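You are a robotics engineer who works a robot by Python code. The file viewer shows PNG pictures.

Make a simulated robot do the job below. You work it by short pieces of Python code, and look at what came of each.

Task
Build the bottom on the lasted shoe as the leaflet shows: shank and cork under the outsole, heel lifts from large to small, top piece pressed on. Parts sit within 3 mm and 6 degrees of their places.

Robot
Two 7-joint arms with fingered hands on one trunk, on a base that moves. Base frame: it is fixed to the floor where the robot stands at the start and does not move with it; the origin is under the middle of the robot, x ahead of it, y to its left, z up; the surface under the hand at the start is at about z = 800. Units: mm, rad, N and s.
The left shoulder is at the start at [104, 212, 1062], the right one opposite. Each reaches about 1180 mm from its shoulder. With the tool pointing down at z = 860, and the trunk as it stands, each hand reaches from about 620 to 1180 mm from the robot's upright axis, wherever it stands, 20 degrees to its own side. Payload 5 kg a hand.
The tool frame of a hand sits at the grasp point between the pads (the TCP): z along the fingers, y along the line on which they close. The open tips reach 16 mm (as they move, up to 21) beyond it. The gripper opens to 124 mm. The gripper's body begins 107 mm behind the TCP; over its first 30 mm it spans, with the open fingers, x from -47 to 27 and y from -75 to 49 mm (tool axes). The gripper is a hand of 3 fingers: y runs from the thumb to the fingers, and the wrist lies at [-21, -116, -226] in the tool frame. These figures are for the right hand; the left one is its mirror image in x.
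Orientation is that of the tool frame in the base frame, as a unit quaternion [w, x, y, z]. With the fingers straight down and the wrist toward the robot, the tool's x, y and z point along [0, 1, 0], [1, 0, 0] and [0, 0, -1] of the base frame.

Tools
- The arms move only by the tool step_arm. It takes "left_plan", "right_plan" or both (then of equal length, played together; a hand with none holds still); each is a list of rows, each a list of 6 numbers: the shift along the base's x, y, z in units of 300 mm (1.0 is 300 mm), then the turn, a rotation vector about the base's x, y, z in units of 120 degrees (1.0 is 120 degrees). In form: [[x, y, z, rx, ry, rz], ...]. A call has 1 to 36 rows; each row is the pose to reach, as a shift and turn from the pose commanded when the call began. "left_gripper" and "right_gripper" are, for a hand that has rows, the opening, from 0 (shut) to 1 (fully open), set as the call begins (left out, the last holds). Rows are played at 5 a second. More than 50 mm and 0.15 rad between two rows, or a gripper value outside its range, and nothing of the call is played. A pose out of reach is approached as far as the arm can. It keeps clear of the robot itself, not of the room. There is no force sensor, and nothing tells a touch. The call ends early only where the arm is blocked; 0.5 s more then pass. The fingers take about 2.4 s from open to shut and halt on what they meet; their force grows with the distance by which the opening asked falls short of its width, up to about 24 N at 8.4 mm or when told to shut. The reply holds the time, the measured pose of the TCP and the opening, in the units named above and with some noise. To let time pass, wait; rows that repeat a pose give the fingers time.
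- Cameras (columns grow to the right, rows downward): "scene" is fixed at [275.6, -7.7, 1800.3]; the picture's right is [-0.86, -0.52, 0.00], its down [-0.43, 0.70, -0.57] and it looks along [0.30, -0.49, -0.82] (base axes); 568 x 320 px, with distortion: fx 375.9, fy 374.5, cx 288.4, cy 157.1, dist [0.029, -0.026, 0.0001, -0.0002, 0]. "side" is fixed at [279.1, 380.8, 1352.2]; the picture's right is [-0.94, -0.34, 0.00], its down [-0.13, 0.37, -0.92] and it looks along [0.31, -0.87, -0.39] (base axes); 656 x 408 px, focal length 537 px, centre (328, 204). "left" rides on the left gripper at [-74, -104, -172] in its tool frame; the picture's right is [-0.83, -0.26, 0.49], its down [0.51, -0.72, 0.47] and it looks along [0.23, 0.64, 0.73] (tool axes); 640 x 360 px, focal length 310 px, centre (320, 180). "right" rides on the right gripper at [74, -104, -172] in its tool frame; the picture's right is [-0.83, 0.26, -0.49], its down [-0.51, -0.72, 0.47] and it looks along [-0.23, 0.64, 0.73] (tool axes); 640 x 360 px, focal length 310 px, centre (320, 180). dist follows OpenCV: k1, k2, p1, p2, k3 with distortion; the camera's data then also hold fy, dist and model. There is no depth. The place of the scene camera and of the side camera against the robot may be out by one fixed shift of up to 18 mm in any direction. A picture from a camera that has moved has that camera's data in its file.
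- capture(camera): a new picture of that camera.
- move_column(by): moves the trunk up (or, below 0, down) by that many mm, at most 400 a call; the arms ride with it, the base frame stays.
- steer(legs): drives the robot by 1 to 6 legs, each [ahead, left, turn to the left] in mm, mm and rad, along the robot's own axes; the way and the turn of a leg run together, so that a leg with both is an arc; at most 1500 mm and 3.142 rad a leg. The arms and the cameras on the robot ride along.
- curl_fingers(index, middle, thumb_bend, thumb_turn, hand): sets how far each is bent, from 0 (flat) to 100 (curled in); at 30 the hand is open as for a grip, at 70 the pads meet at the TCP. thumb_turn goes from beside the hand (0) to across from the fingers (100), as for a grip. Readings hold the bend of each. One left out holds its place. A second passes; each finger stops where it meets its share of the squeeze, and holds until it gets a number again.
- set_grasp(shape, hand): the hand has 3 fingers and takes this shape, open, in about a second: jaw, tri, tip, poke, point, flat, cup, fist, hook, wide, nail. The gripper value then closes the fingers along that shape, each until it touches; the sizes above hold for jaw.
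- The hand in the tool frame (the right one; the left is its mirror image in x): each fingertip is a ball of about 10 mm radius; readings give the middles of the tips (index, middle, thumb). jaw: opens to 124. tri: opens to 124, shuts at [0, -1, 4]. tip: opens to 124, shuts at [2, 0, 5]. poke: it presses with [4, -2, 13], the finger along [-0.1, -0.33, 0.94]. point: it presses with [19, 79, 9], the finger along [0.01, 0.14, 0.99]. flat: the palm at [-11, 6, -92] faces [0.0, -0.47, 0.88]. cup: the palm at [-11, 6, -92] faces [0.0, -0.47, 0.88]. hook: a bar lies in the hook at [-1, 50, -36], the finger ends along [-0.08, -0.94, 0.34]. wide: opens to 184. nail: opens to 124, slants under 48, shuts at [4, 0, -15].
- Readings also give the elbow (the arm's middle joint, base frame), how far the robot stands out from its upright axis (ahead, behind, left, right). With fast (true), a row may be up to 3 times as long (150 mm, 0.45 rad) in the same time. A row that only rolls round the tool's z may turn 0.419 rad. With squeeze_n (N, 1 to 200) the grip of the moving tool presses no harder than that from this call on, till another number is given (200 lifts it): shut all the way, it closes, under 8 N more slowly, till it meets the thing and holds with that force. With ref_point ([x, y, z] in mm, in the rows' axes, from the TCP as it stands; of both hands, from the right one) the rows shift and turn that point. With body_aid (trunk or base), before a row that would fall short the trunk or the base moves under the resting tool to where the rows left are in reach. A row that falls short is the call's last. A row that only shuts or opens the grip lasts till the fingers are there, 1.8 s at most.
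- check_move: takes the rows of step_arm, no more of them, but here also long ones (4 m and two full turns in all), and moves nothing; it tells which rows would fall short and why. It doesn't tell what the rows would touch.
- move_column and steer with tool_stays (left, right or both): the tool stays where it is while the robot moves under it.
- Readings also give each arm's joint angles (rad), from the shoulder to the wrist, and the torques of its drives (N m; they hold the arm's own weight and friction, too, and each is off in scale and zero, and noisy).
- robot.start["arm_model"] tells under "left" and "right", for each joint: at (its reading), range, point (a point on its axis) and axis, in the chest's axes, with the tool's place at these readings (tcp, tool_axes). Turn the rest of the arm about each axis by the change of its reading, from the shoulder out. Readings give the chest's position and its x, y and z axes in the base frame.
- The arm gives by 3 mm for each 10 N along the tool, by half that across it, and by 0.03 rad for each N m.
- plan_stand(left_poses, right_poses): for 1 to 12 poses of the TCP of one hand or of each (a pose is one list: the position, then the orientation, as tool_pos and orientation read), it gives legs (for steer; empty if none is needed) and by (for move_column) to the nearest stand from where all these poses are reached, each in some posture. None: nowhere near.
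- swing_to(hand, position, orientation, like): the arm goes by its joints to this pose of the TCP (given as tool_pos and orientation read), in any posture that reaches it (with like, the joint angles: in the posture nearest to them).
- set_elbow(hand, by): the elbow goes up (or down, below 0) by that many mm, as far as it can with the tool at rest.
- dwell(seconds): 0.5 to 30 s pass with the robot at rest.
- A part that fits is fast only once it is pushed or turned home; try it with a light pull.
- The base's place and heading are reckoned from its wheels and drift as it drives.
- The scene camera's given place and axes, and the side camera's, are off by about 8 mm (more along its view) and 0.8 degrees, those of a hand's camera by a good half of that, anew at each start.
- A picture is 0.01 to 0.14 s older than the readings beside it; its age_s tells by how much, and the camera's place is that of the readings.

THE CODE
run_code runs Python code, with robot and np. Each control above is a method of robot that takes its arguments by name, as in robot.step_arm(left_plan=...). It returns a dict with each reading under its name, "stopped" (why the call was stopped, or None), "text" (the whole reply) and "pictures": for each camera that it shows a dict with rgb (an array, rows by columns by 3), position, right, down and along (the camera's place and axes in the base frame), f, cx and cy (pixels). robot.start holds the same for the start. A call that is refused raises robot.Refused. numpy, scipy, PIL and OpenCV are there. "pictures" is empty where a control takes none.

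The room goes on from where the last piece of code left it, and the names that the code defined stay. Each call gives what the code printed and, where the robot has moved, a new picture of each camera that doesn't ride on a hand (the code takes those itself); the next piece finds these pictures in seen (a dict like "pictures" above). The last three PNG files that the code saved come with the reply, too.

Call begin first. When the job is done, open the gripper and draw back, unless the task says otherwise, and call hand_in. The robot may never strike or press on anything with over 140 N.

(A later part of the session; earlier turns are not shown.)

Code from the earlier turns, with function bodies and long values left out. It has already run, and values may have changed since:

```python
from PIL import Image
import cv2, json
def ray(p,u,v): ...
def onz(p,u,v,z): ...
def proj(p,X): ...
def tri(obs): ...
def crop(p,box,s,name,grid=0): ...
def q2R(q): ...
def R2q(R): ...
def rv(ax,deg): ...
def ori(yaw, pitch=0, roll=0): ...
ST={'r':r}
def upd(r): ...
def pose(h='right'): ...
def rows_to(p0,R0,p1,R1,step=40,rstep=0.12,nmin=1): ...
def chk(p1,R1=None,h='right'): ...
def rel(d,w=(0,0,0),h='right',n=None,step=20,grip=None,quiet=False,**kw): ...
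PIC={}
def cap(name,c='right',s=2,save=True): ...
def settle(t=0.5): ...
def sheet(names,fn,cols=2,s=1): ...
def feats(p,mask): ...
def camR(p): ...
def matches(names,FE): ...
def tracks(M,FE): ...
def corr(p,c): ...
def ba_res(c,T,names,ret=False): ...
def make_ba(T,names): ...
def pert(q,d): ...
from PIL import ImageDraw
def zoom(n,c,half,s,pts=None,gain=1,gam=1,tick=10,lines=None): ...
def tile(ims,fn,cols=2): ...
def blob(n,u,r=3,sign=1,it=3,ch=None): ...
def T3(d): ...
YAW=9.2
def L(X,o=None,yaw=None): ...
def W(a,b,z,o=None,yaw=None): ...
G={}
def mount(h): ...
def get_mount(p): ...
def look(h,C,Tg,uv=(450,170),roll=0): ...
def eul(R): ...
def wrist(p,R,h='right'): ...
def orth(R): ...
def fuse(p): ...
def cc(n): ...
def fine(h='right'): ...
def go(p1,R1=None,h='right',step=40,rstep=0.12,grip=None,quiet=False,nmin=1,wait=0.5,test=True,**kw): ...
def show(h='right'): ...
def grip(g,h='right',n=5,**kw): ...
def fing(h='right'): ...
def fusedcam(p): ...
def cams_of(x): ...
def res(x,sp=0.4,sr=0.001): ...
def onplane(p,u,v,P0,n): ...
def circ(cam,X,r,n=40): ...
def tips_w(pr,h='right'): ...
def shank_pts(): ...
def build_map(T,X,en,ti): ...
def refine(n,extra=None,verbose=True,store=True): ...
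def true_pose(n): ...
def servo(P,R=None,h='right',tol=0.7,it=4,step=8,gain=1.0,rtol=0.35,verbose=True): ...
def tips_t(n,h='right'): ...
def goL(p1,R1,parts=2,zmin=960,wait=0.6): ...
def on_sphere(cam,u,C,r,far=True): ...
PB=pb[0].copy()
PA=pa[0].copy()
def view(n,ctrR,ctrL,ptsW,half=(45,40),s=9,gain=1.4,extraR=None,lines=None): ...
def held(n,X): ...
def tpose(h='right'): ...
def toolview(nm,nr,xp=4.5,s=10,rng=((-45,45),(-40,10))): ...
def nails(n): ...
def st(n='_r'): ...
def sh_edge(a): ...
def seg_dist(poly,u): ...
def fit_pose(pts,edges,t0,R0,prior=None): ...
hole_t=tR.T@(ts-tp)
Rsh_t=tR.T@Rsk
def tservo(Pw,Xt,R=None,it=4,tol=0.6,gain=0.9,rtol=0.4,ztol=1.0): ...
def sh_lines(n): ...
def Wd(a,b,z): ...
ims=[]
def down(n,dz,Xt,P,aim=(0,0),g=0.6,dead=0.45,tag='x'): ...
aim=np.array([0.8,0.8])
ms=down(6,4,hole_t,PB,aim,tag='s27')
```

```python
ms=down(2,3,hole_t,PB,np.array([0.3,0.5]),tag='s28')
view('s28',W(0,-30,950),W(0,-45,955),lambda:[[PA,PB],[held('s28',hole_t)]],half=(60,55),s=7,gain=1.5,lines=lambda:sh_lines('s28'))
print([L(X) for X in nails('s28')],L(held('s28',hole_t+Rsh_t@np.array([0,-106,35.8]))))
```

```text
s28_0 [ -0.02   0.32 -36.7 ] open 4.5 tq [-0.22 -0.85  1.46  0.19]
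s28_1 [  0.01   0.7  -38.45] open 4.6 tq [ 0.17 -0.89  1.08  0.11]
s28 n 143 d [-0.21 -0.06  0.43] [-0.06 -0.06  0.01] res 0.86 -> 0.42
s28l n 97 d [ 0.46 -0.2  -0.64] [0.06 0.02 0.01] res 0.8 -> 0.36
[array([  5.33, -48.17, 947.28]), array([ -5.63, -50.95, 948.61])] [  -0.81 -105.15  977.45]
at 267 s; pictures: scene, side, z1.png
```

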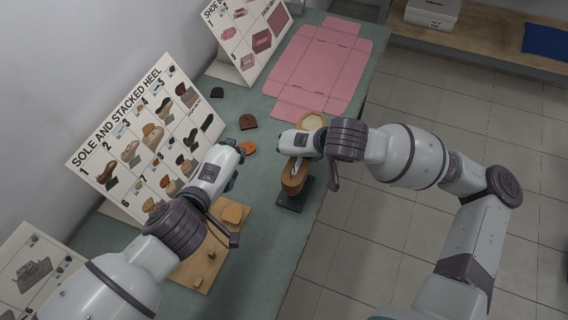

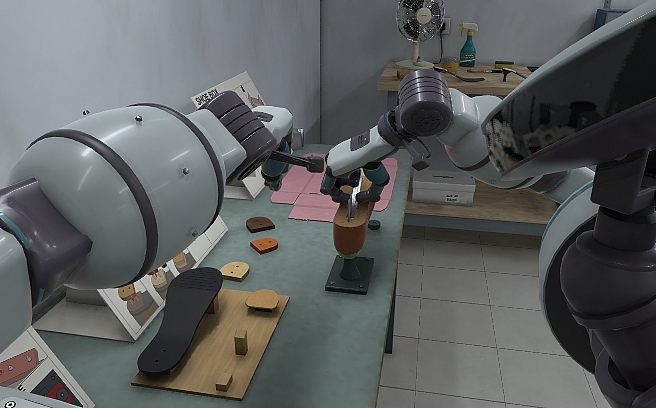

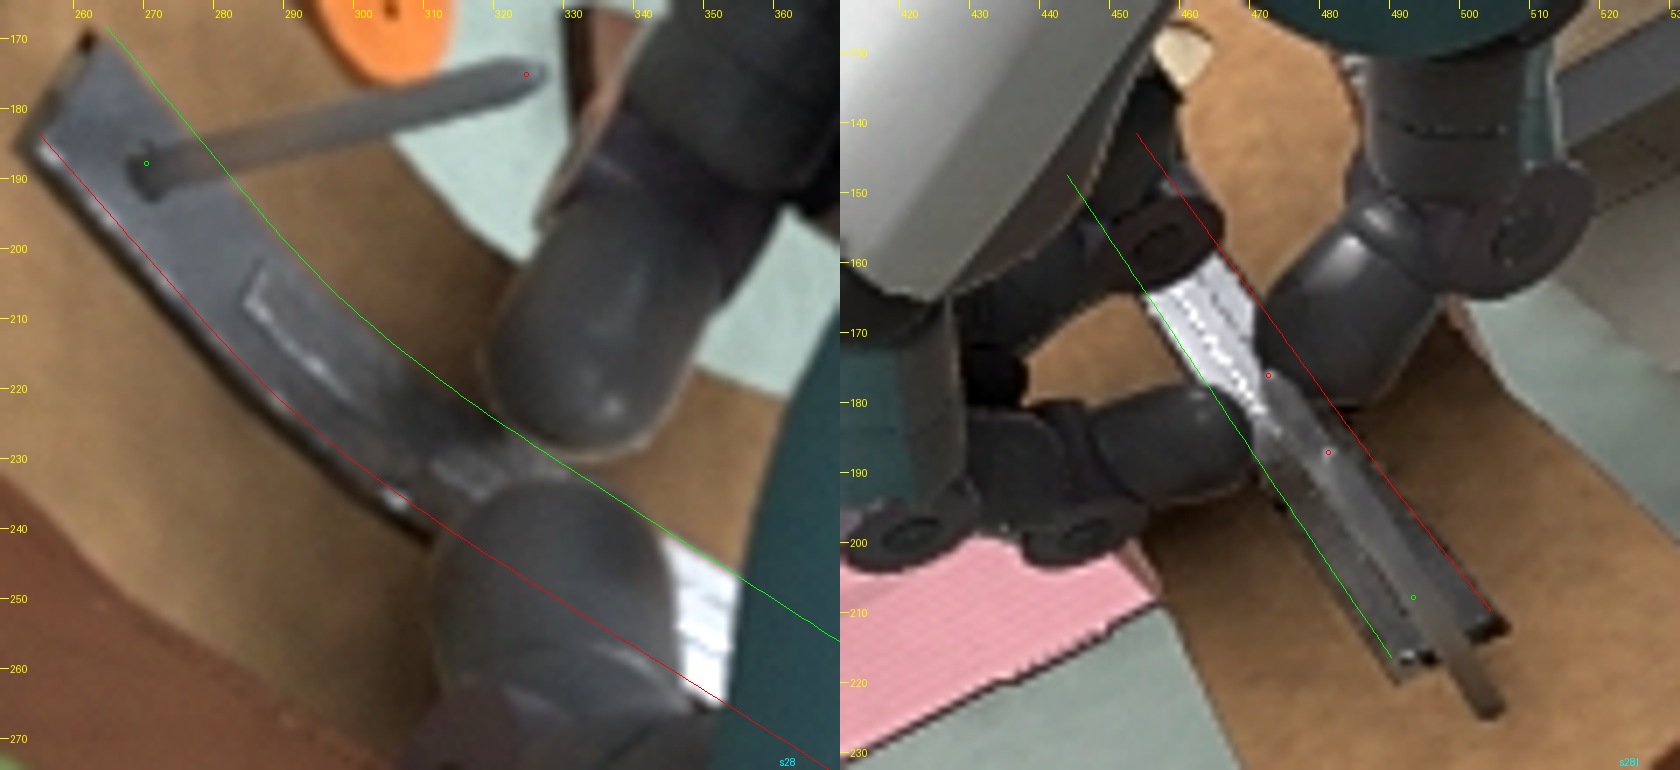

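```python
grip(0.14,n=6);fing();settle(0.5)
rel([0,0,12],step=4,quiet=True);rel([0,0,50],step=15,quiet=True);settle(0.5)
view('s29',W(0,-45,950),W(0,-45,955),lambda:[[PA,PB]],half=(70,62),s=7,gain=1.3)
```

```text
open 16.3 bend [73.0, 93.0, 50.0, 100.0] tips [[5.5, 17.3, -14.8], [-12.1, -4.3, -56.6], [2.8, -19.1, -16.8]]
s29 n 174 d [-0.22  0.08  0.3 ] [-0.02 -0.03 -0.01] res 0.48 -> 0.33
s29l n 107 d [ 0.43 -0.23 -0.62] [0.07 0.02 0.02] res 0.79 -> 0.42
at 272 s; pictures: scene, side, z1.png
```

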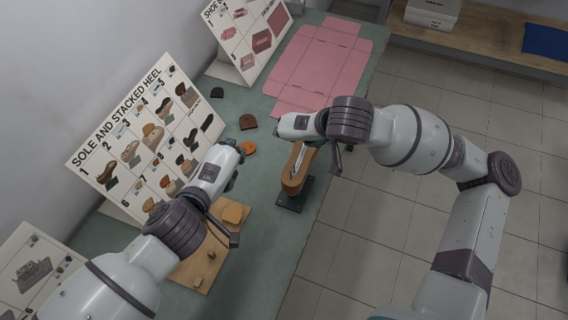

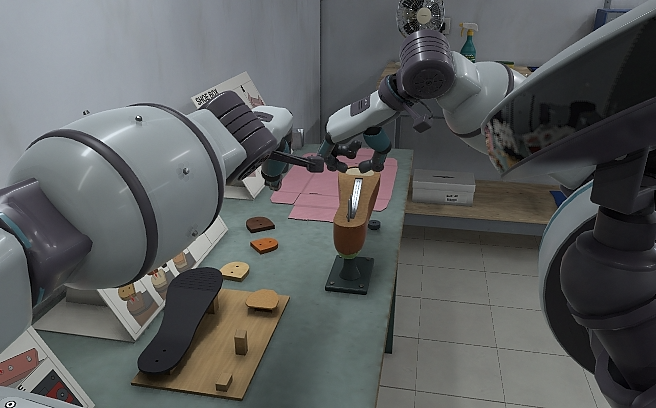

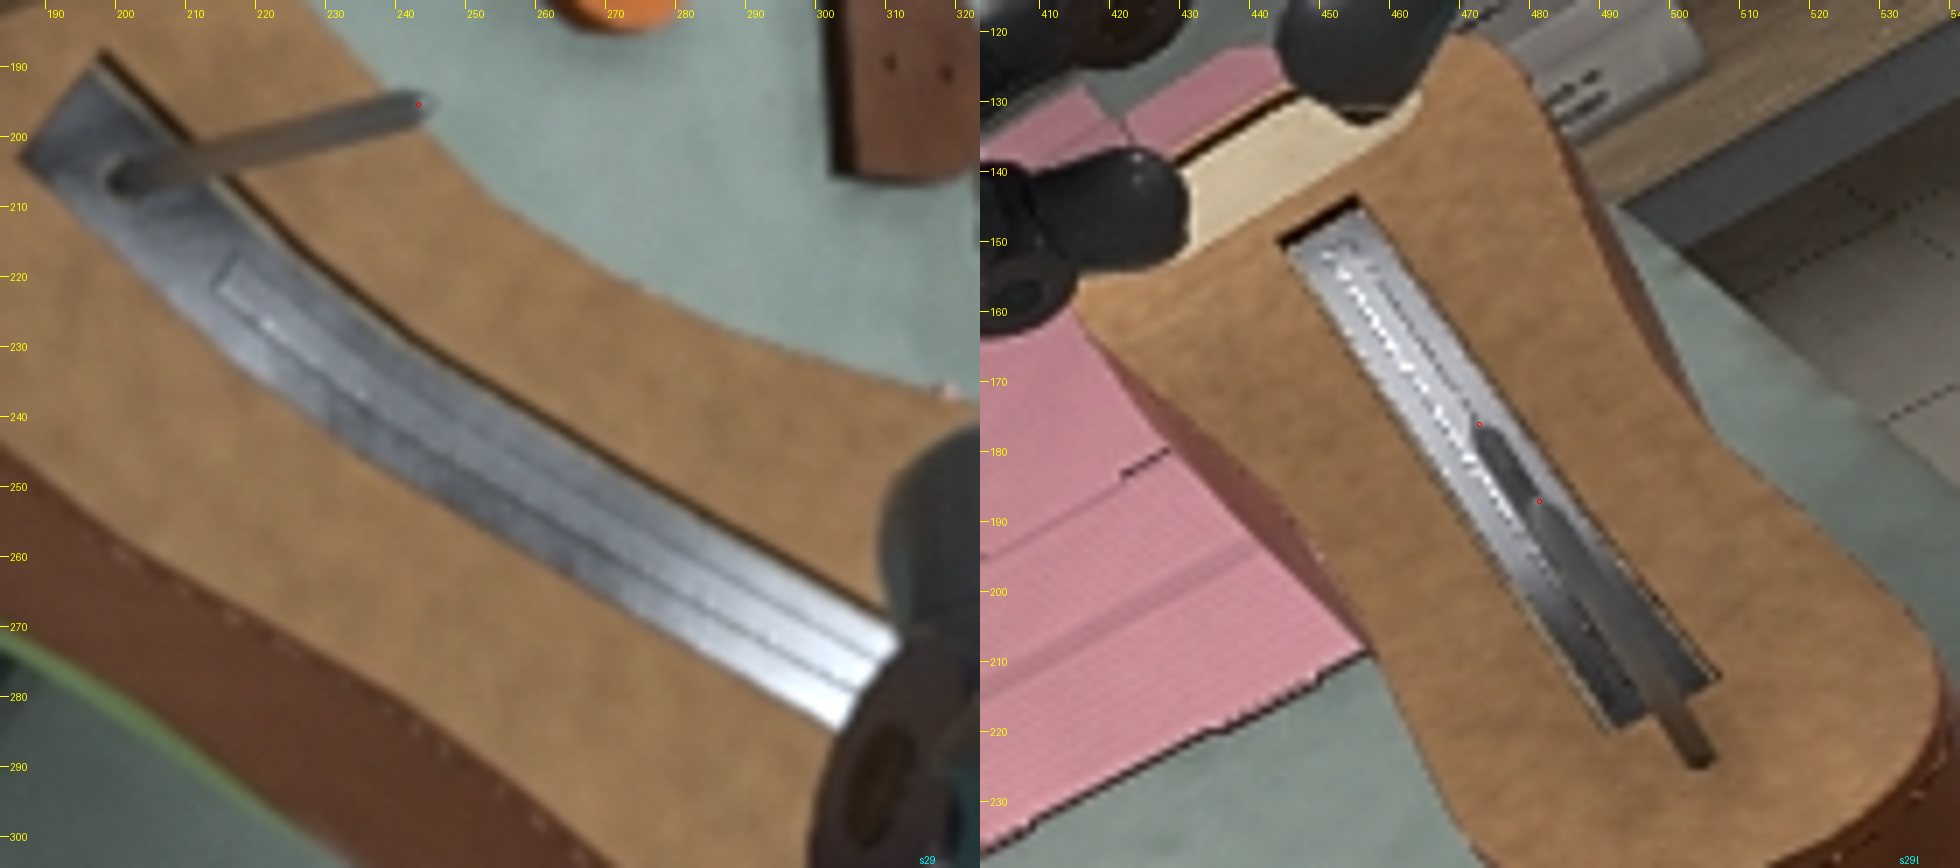

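```python
upd(robot.set_grasp(shape='tri',hand='right'))
go([560,-560,1090],ori(10,0,-10),quiet=True)
go([570,-700,1060],ori(10,-5),quiet=True);cap('k1',save=False);refine('k1')
go([600,-700,1050],ori(10,-20,-10),quiet=True);cap('k2',save=False);refine('k2')
def ortho(n,z,ar,br,s=8,o=None,yaw=None,gain=1.2,grid=10,pts=None,lines=None,gam=1):
    a=np.arange(ar[1],ar[0],-1/s);b=np.arange(br[1],br[0],-1/s);B,A=np.meshgrid(b,a)
    o=PB if o is None else o;yaw=YAW if yaw is None else yaw;c,s_=np.cos(np.radians(yaw)),np.sin(np.radians(yaw))
    Z=z(A,B) if callable(z) else np.full_like(A,z)
    P=np.stack([o[0]+A*c-B*s_,o[1]+A*s_+B*c,Z],-1);uv=proj(cc(n),P).astype(np.float32)
    im=Image.fromarray(np.clip((cv2.remap(PIC[n]['rgb'],uv[...,0],uv[...,1],cv2.INTER_CUBIC)/255.)**gam*255*gain,0,255).astype(np.uint8));d=ImageDraw.Draw(im)
    f=lambda a_,b_:((br[1]-b_)*s,(ar[1]-a_)*s)
    for v in range(int(np.ceil(br[0]/grid))*grid,int(br[1])+1,grid):
        X=f(0,v)[0];d.line([(X,0),(X,8)],fill=(255,255,0));d.text((X+2,8),str(v),fill=(255,255,0))
        for w in range(int(np.ceil(ar[0]/grid))*grid,int(ar[1])+1,grid): d.point([f(w,v)],fill=(255,255,0))
    for w in range(int(np.ceil(ar[0]/grid))*grid,int(ar[1])+1,grid):
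        Y=f(w,0)[1];d.line([(0,Y),(8,Y)],fill=(255,255,0));d.text((10,Y-5),str(w),fill=(255,255,0))
    d.text((im.width-60,im.height-14),n,fill=(0,255,255))
    cols=[(255,0,0),(0,255,0),(0,160,255),(255,0,255)]
    for k,g in enumerate(pts or []):
        for q in g: X,Y=f(q[0],q[1]);d.ellipse([X-2,Y-2,X+2,Y+2],outline=cols[k%4])
    for k,g in enumerate(lines or []): d.line([f(q[0],q[1]) for q in g],fill=cols[k%4])
    return im
tile([ortho(n,976.5,(-45,50),(-205,-100),6) for n in('k1','k2','f1','d5')],'z1.png',2)
CK=np.array([652.,-330,0])
tile([ortho(n,825,(-50,50),(-55,55),6,o=CK) for n in('c4','c3','d4','l3','d1','d6')],'z2.png',3)
```

```text
k1 n 143 d [ 0.09 -0.17 -0.36] [-0.1   0.07  0.1 ] res 0.81 -> 0.33
k2 n 42 d [ 0.19 -0.55 -0.1 ] [-0.03  0.03  0.03] res 0.46 -> 0.25
at 278 s; pictures: scene, side, z1.png, z2.png
```

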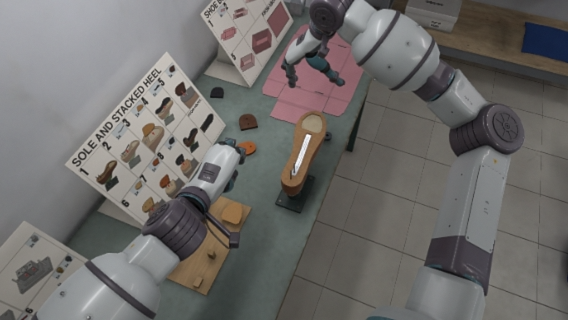

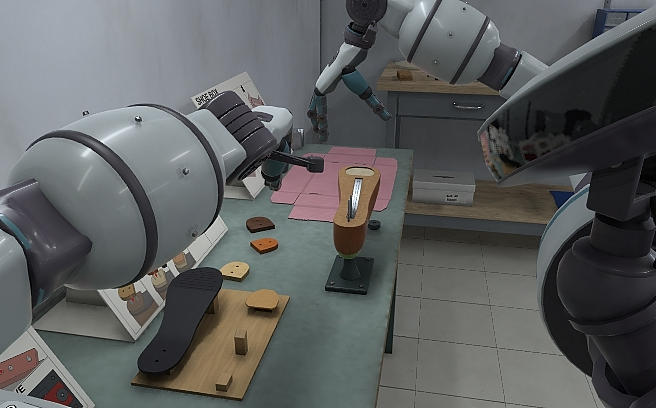

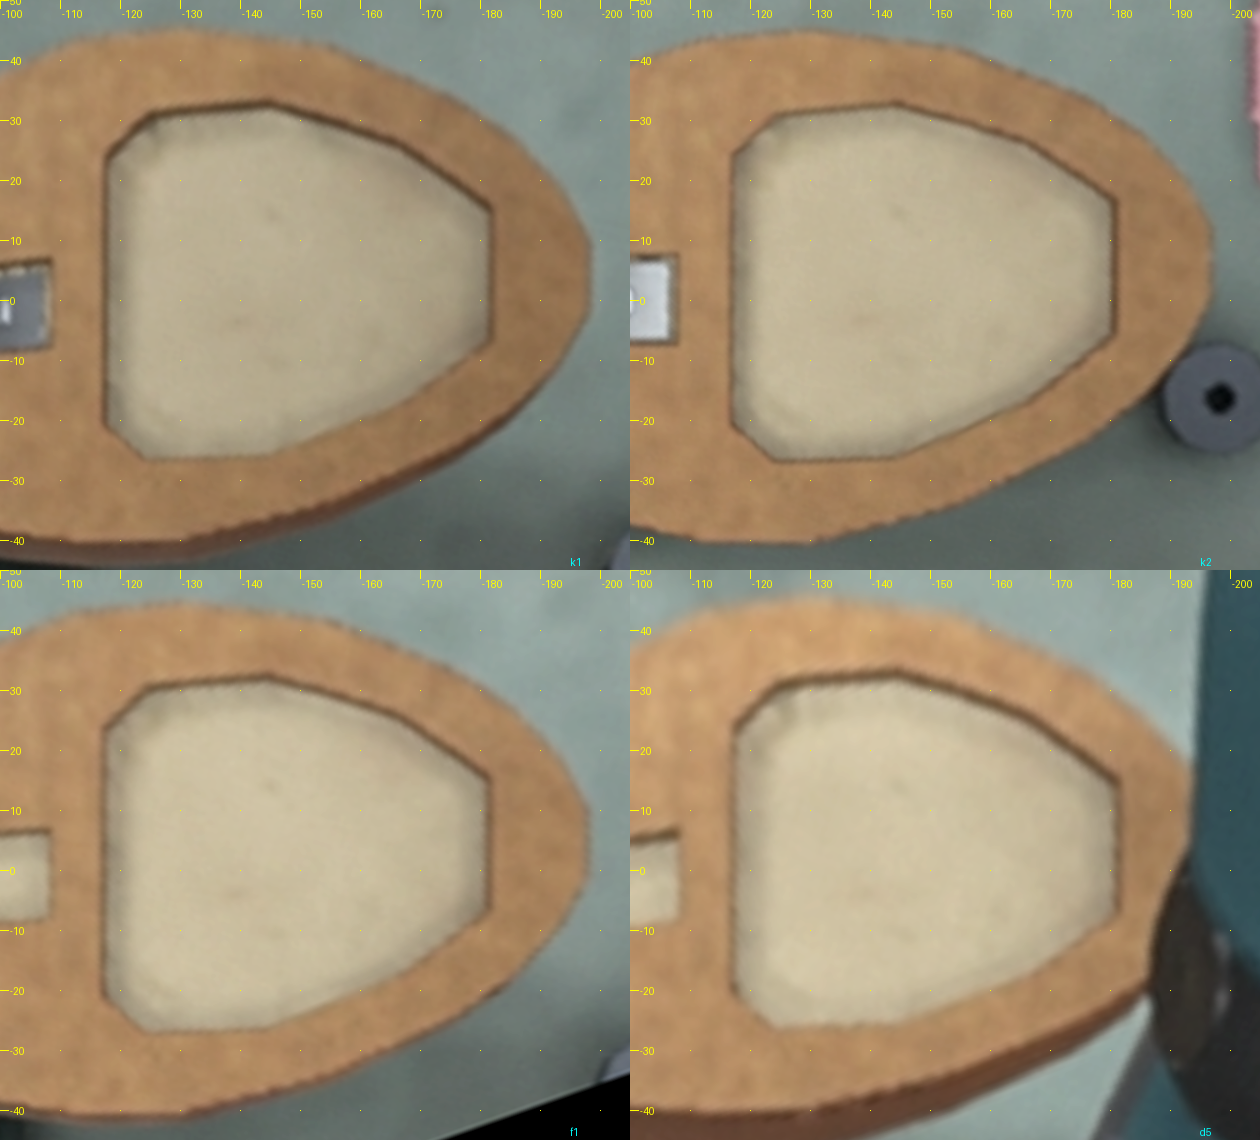

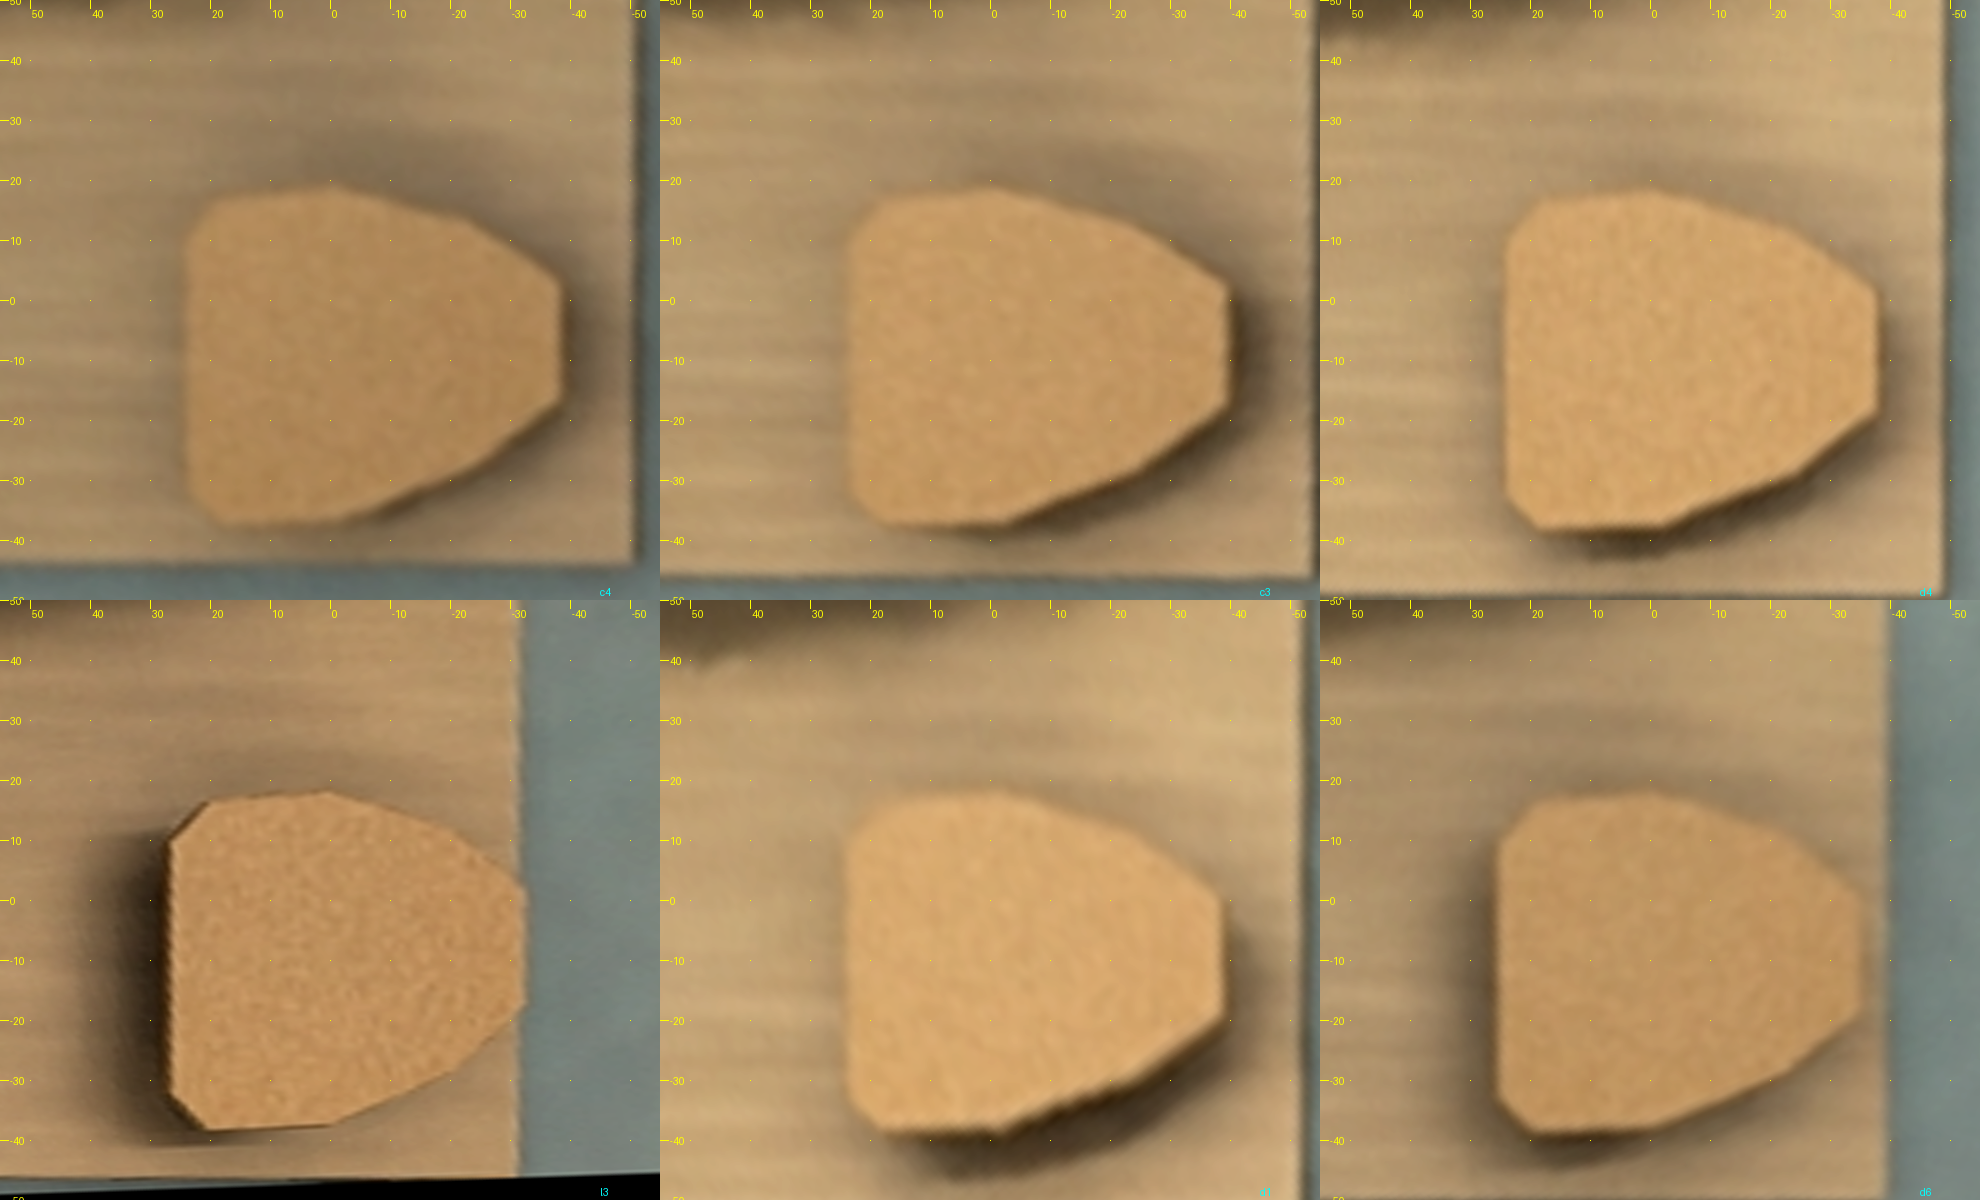

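```python
def tri_ortho(d,z,o=None,yaw=None):
    out=[]
    for k in range(len(next(iter(d.values())))):
        X,e=T3({n:proj(cc(n),W(*d[n][k],z,o,yaw)) for n in d if d[n][k] is not None});out.append(X);print(k,L(X,o,yaw),e)
    return np.array(out)
ck=tri_ortho({'d4':[(10,24),(16,18.5),(18,0),(12,-22.5),(1.5,-38),(-19,-38),(-29,-24),(-38,-2),(-38.3,18.5),(-33,24)],
'l3':[(10,26.5),(16.5,20.5),(18,0.5),(12,-19),(1.5,-32.5),(-17,-32.5),(-28.5,-20),(-37.3,0),(-38.3,20.5),(-32,26.5)],
'd6':[(9.5,25.5),(16,19.5),(17.7,0),(11.5,-21),(1,-35),(-18.5,-35),(-29,-22),(-38,-1),(-38.7,20),(-33,25.5)],
'c3':[(10,23.5),(16,17.5),(18.5,-0.5),(12.5,-24),(2,-39.7),(-17.5,-39.7),(-28,-25),(-37,-3),(-37,18),(-32,23.5)]},825,CK)
cv=tri_ortho({'k1':[(24,-117.2),(31.3,-124.5),(33.5,-144.5),(26.3,-166.5),(15.7,-182.2),(-7,-182.2),(-17.5,-166),(-26,-144),(-26.5,-124),(-20.5,-117.2)],
'k2':[(24,-116.7),(31,-124),(33.2,-144.3),(26.5,-166),(16.7,-181.2),(-6,-181.2),(-17,-166),(-26.3,-144),(-27,-124),(-20.3,-116.7)],
'd5':[(24.3,-117),(32,-124.3),(34,-144.5),(26,-166.5),(15,-181.7),(-7,-181.7),None,(-25.7,-144),(-26,-124),(-20,-117)]},976.5)
tile([zoom('l1',(523,213),(45,35),9),zoom('s2',proj(cc('s2'),CK+[-10,0,822]),(45,35),9),zoom('s6l',(460,158),(45,35),9),zoom('s1',proj(cc('s1'),CK+[-10,0,822]),(45,35),9)],'z1.png',2)
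```

```text
0 [ 10.69  25.03 822.23] [0.31, 0.08, 0.09, 0.16]
1 [ 16.91  19.14 822.47] [0.14, 0.2, 0.16, 0.39]
2 [ 18.31  -0.02 824.18] [0.23, 0.11, 0.29, 0.37]
3 [ 13.23 -21.91 820.86] [0.35, 0.31, 0.22, 0.19]
4 [  3.17 -36.95 818.84] [0.35, 0.47, 0.19, 0.11]
5 [-16.58 -36.93 818.57] [0.59, 0.45, 0.2, 0.06]
6 [-27.79 -23.06 820.63] [0.09, 0.3, 0.17, 0.27]
7 [-37.12  -1.52 822.33] [0.33, 0.07, 0.15, 0.37]
8 [-37.65  19.36 822.47] [0.09, 0.52, 0.41, 0.86]
9 [-31.96  25.05 822.03] [0.31, 0.23, 0.18, 0.28]
0 [  24.   -116.98  976.75] [0.26, 0.28, 0.14]
1 [  30.78 -124.34  978.09] [0.37, 0.35, 0.21]
2 [  32.98 -144.39  977.9 ] [0.19, 0.21, 0.14]
3 [  26.76 -166.48  975.21] [0.12, 0.26, 0.17]
4 [  17.2  -182.38  972.43] [0.27, 0.26, 0.04]
5 [  -5.96 -182.16  973.76] [0.4, 0.32, 0.24]
6 [ -17.08 -166.16  975.04] [0.1, 0.1]
7 [ -26.22 -143.97  977.65] [0.08, 0.07, 0.04]
8 [ -26.86 -124.09  978.41] [0.14, 0.1, 0.08]
9 [ -20.31 -116.98  976.7 ] [0.33, 0.28, 0.21]
at 278 s; pictures: z1.png
```

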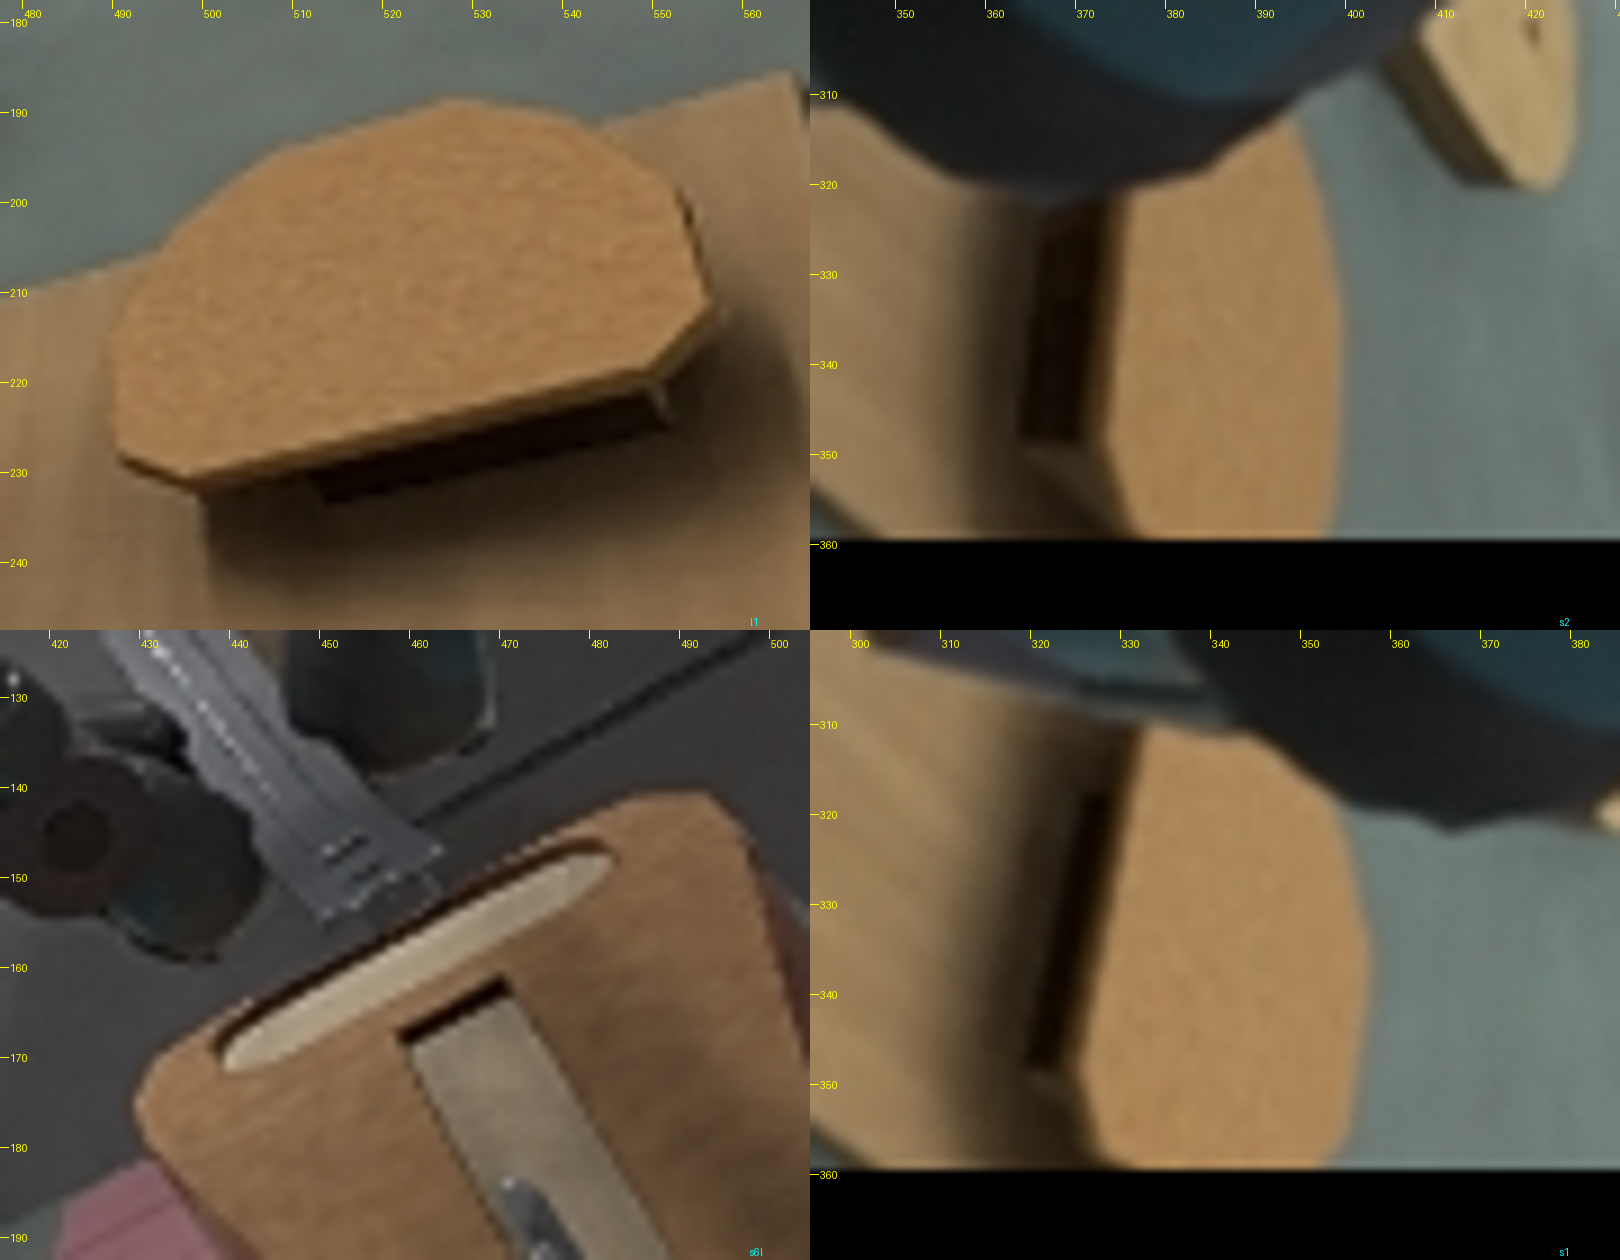

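```python
PARK=look('left',[520,60,1110],[640,-300,830],uv=(470,190),roll=35)
goL(*PARK,parts=3)
grip(0.60,n=10,squeeze_n=200);fing()
Rk=ori(YAW,0.8,0)
Pk=W(-10,3,828.8,CK)
go([620,-520,1090],ori(YAW,0,0),quiet=True)
go([640,-330,1050],Rk,quiet=True)
go(Pk+[0,0,40],Rk)
tservo(Pk+[0,0,14],np.zeros(3),Rk,it=2,tol=1.0,ztol=1.5)
view('k3',Pk,Pk,lambda:[ck],half=(75,70),s=6,gain=1.2,lines=lambda:[circ(cc('k3'),X,9.5) for X in []])
print([L(X,CK) for X in tips_t('k3')])
```

```text
left t 283.0 pos [ 665.    -64.25 1015.15] yaw,roll,pitch [-67.67   8.11  27.82] open 11.9 q [ 2.5   0.84 -1.67  2.16  1.39 -0.46  0.29] elb [435.4, 542.9, 1156.8]
open 74.6 bend [46.0, 46.0, 46.0, 99.0] tips [[12.5, 46.0, 4.8], [-12.1, 45.7, 5.5], [0.4, -47.8, 4.5]]
right t 293.4 pos [ 645.42 -324.98  872.36] yaw,roll,pitch [9.4  0.06 0.8 ] open 74.6 q [-0.05  1.81  0.7   2.27  1.22 -0.96  0.87] elb [215.7, -669.2, 1145.3]
 err(a,b,z) [ -3.9   -3.62 -29.48] [-0.14  0.02 -0.26]
 err(a,b,z) [ 3.04  2.34 -2.61] [-0.14  0.03  0.17]
 err(a,b,z) [ 0.44 -0.25 -0.23] [-0.09  0.06  0.22]
k3 n 106 d [ 0.51  0.11 -0.4 ] [0.02 0.02 0.07] res 1.16 -> 0.6
k3l n 34 d [-0.22  0.63 -0.01] [-0.02  0.01  0.05] res 0.64 -> 0.42
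[array([ 35.43,  15.73, 839.12]), array([ 35.04,  -8.87, 838.36]), array([-58.41,   3.98, 838.01])]
at 297 s; pictures: scene, side, z1.png
```

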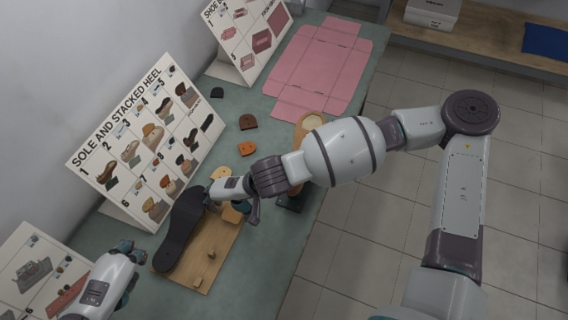

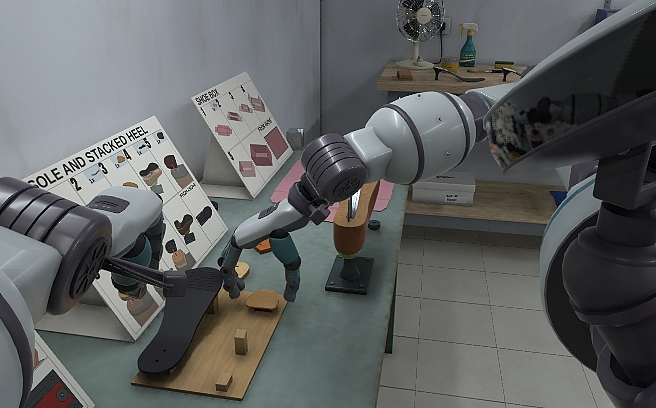

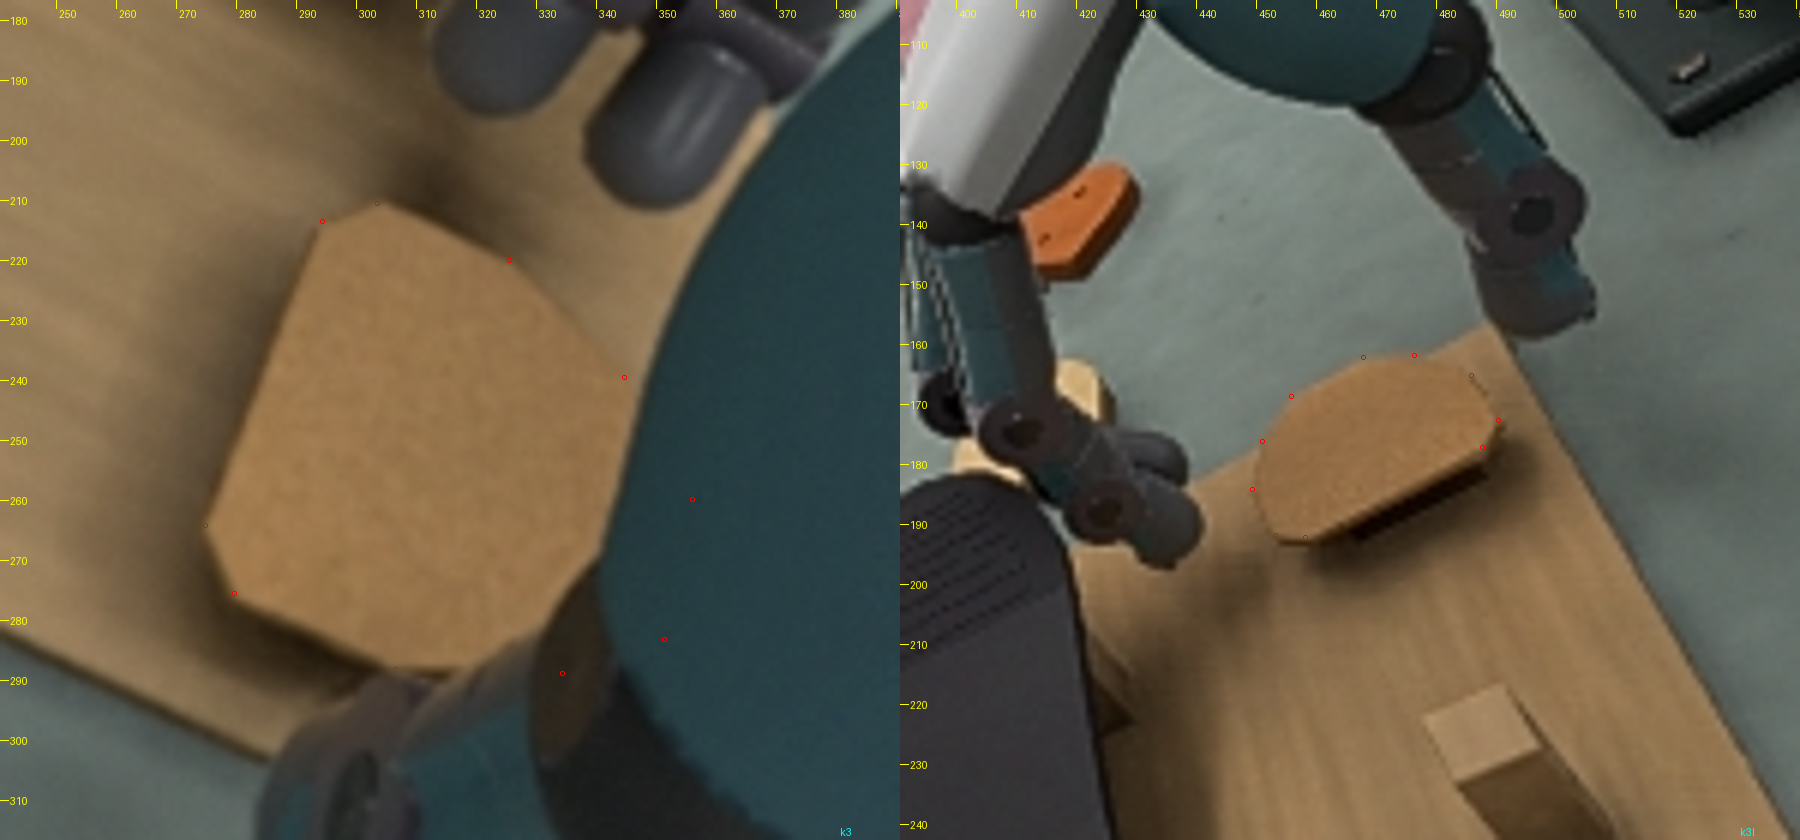

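```python
rel(Wd(0.8,-0.3,-10),step=3,quiet=True);settle(0.5)
tservo(Pk+Wd(0.7,0,-0.3),np.zeros(3),Rk,it=3,tol=0.9,ztol=0.6,gain=0.85)
grip(0.0,n=10,squeeze_n=6);fing();settle(0.6);fing()
view('k4',Pk,Pk,lambda:[ck],half=(75,70),s=6,gain=1.2)
print([L(X,CK) for X in tips_t('k4')])
```

```text
err(a,b,z) [ 0.91 -0.48 -4.69] [-0.18  0.02  0.26]
 err(a,b,z) [-0.43 -0.38 -1.  ] [-0.09  0.04  0.33]
 err(a,b,z) [-0.34 -0.33 -0.16] [-0.07 -0.02  0.28]
open 49.8 bend [55.0, 55.0, 54.0, 100.0] tips [[12.0, 33.4, 4.6], [-13.0, 33.2, 4.6], [0.1, -38.1, 4.1]]
open 49.8 bend [55.0, 55.0, 54.0, 100.0] tips [[12.0, 33.4, 4.6], [-13.0, 33.2, 4.6], [0.1, -38.1, 4.1]]
k4 n 93 d [-0.63 -0.23 -1.06] [-0.03  0.03  0.03] res 1.62 -> 0.53
k4l n 29 d [-0.09  0.2   0.01] [0.   0.03 0.07] res 0.53 -> 0.37
[array([ 24.6 ,  15.15, 824.49]), array([ 24.27,  -9.85, 824.46]), array([-46.96,   3.6 , 823.97])]
at 305 s; pictures: scene, side, z1.png
```

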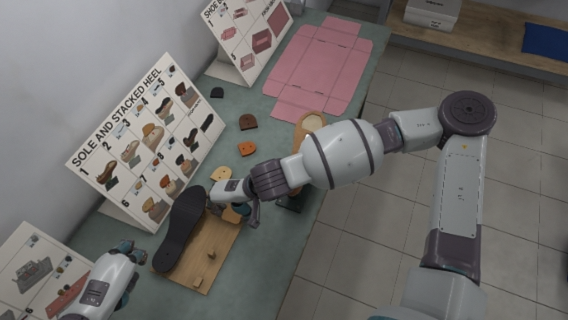

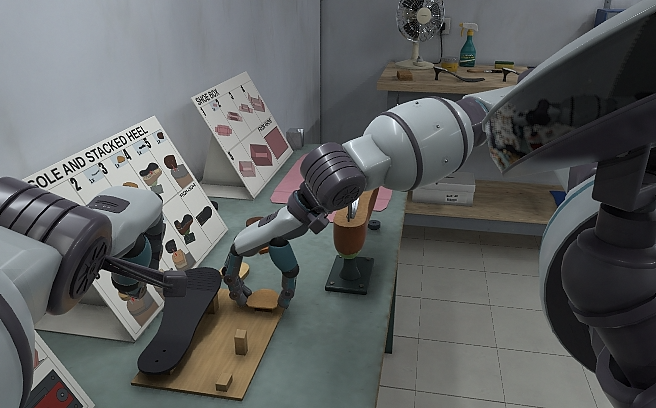

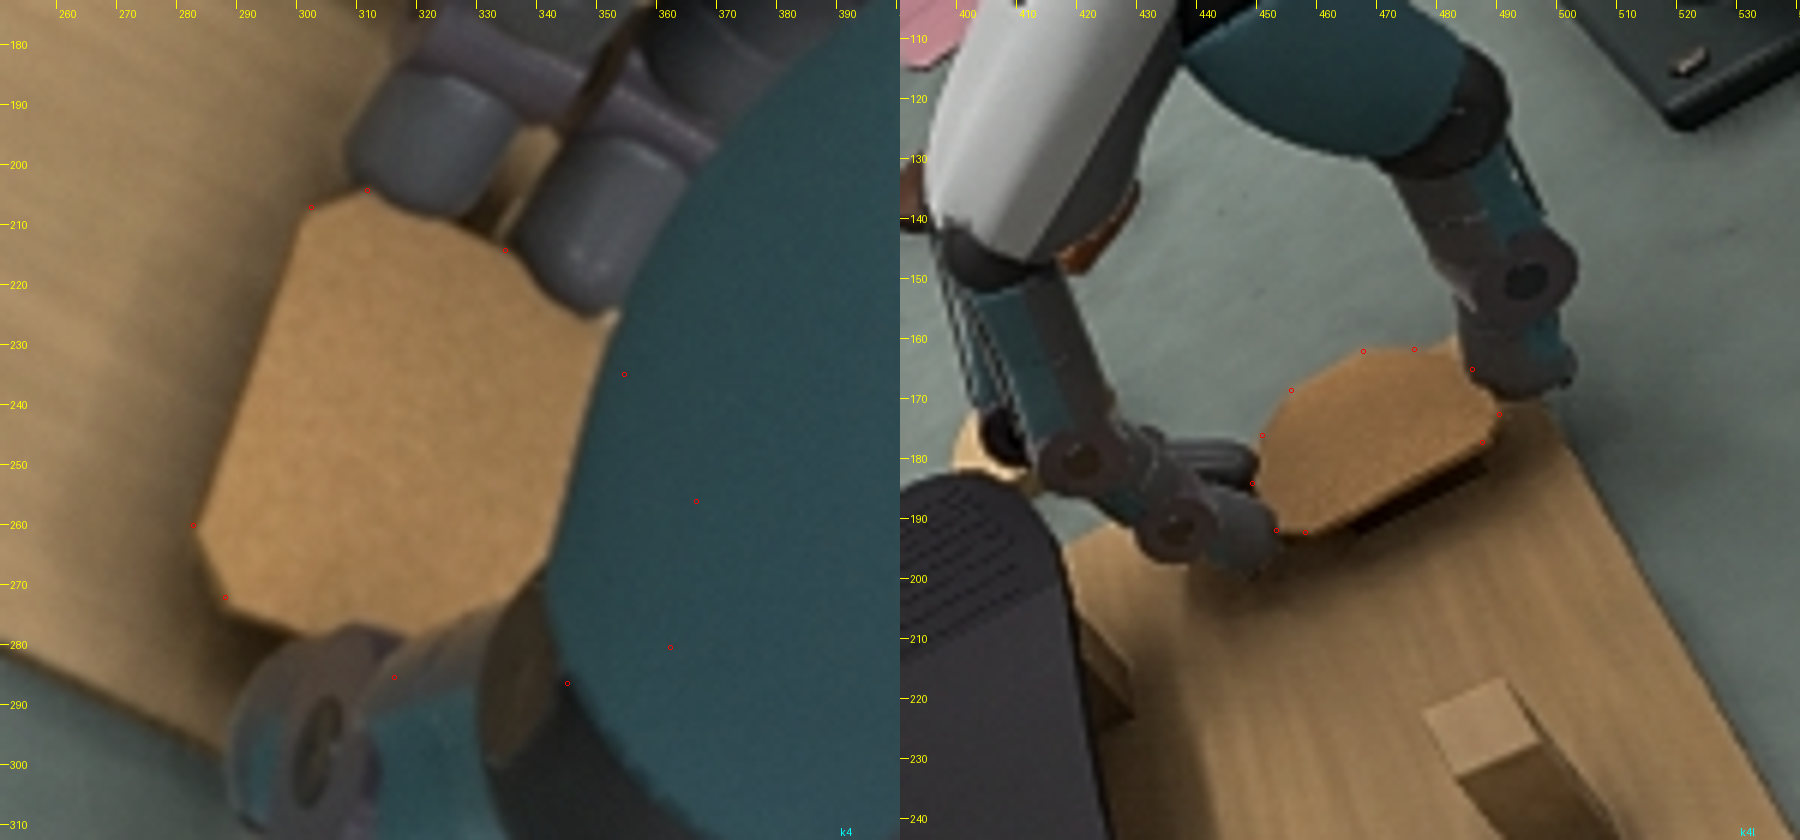

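```python
tp,tR=true_pose('k4');ck_t=(ck-tp)@tR
rel([0,0,25],step=5,quiet=True);settle(0.6);fing()
view('k5',Pk+[0,0,22],Pk+[0,0,22],lambda:[held('k5',ck_t)],half=(60,55),s=7,gain=1.2)
```

```text
open 49.8 bend [55.0, 55.0, 53.0, 100.0] tips [[12.0, 33.4, 4.6], [-13.0, 33.2, 4.6], [0.5, -37.7, 3.1]]
k5 n 109 d [-0.83  0.59 -0.52] [-0.    0.    0.08] res 1.35 -> 0.48
k5l n 33 d [-0.15  0.62  0.07] [-0.01  0.01  0.05] res 0.61 -> 0.45
at 307 s; pictures: scene, side, z1.png
```

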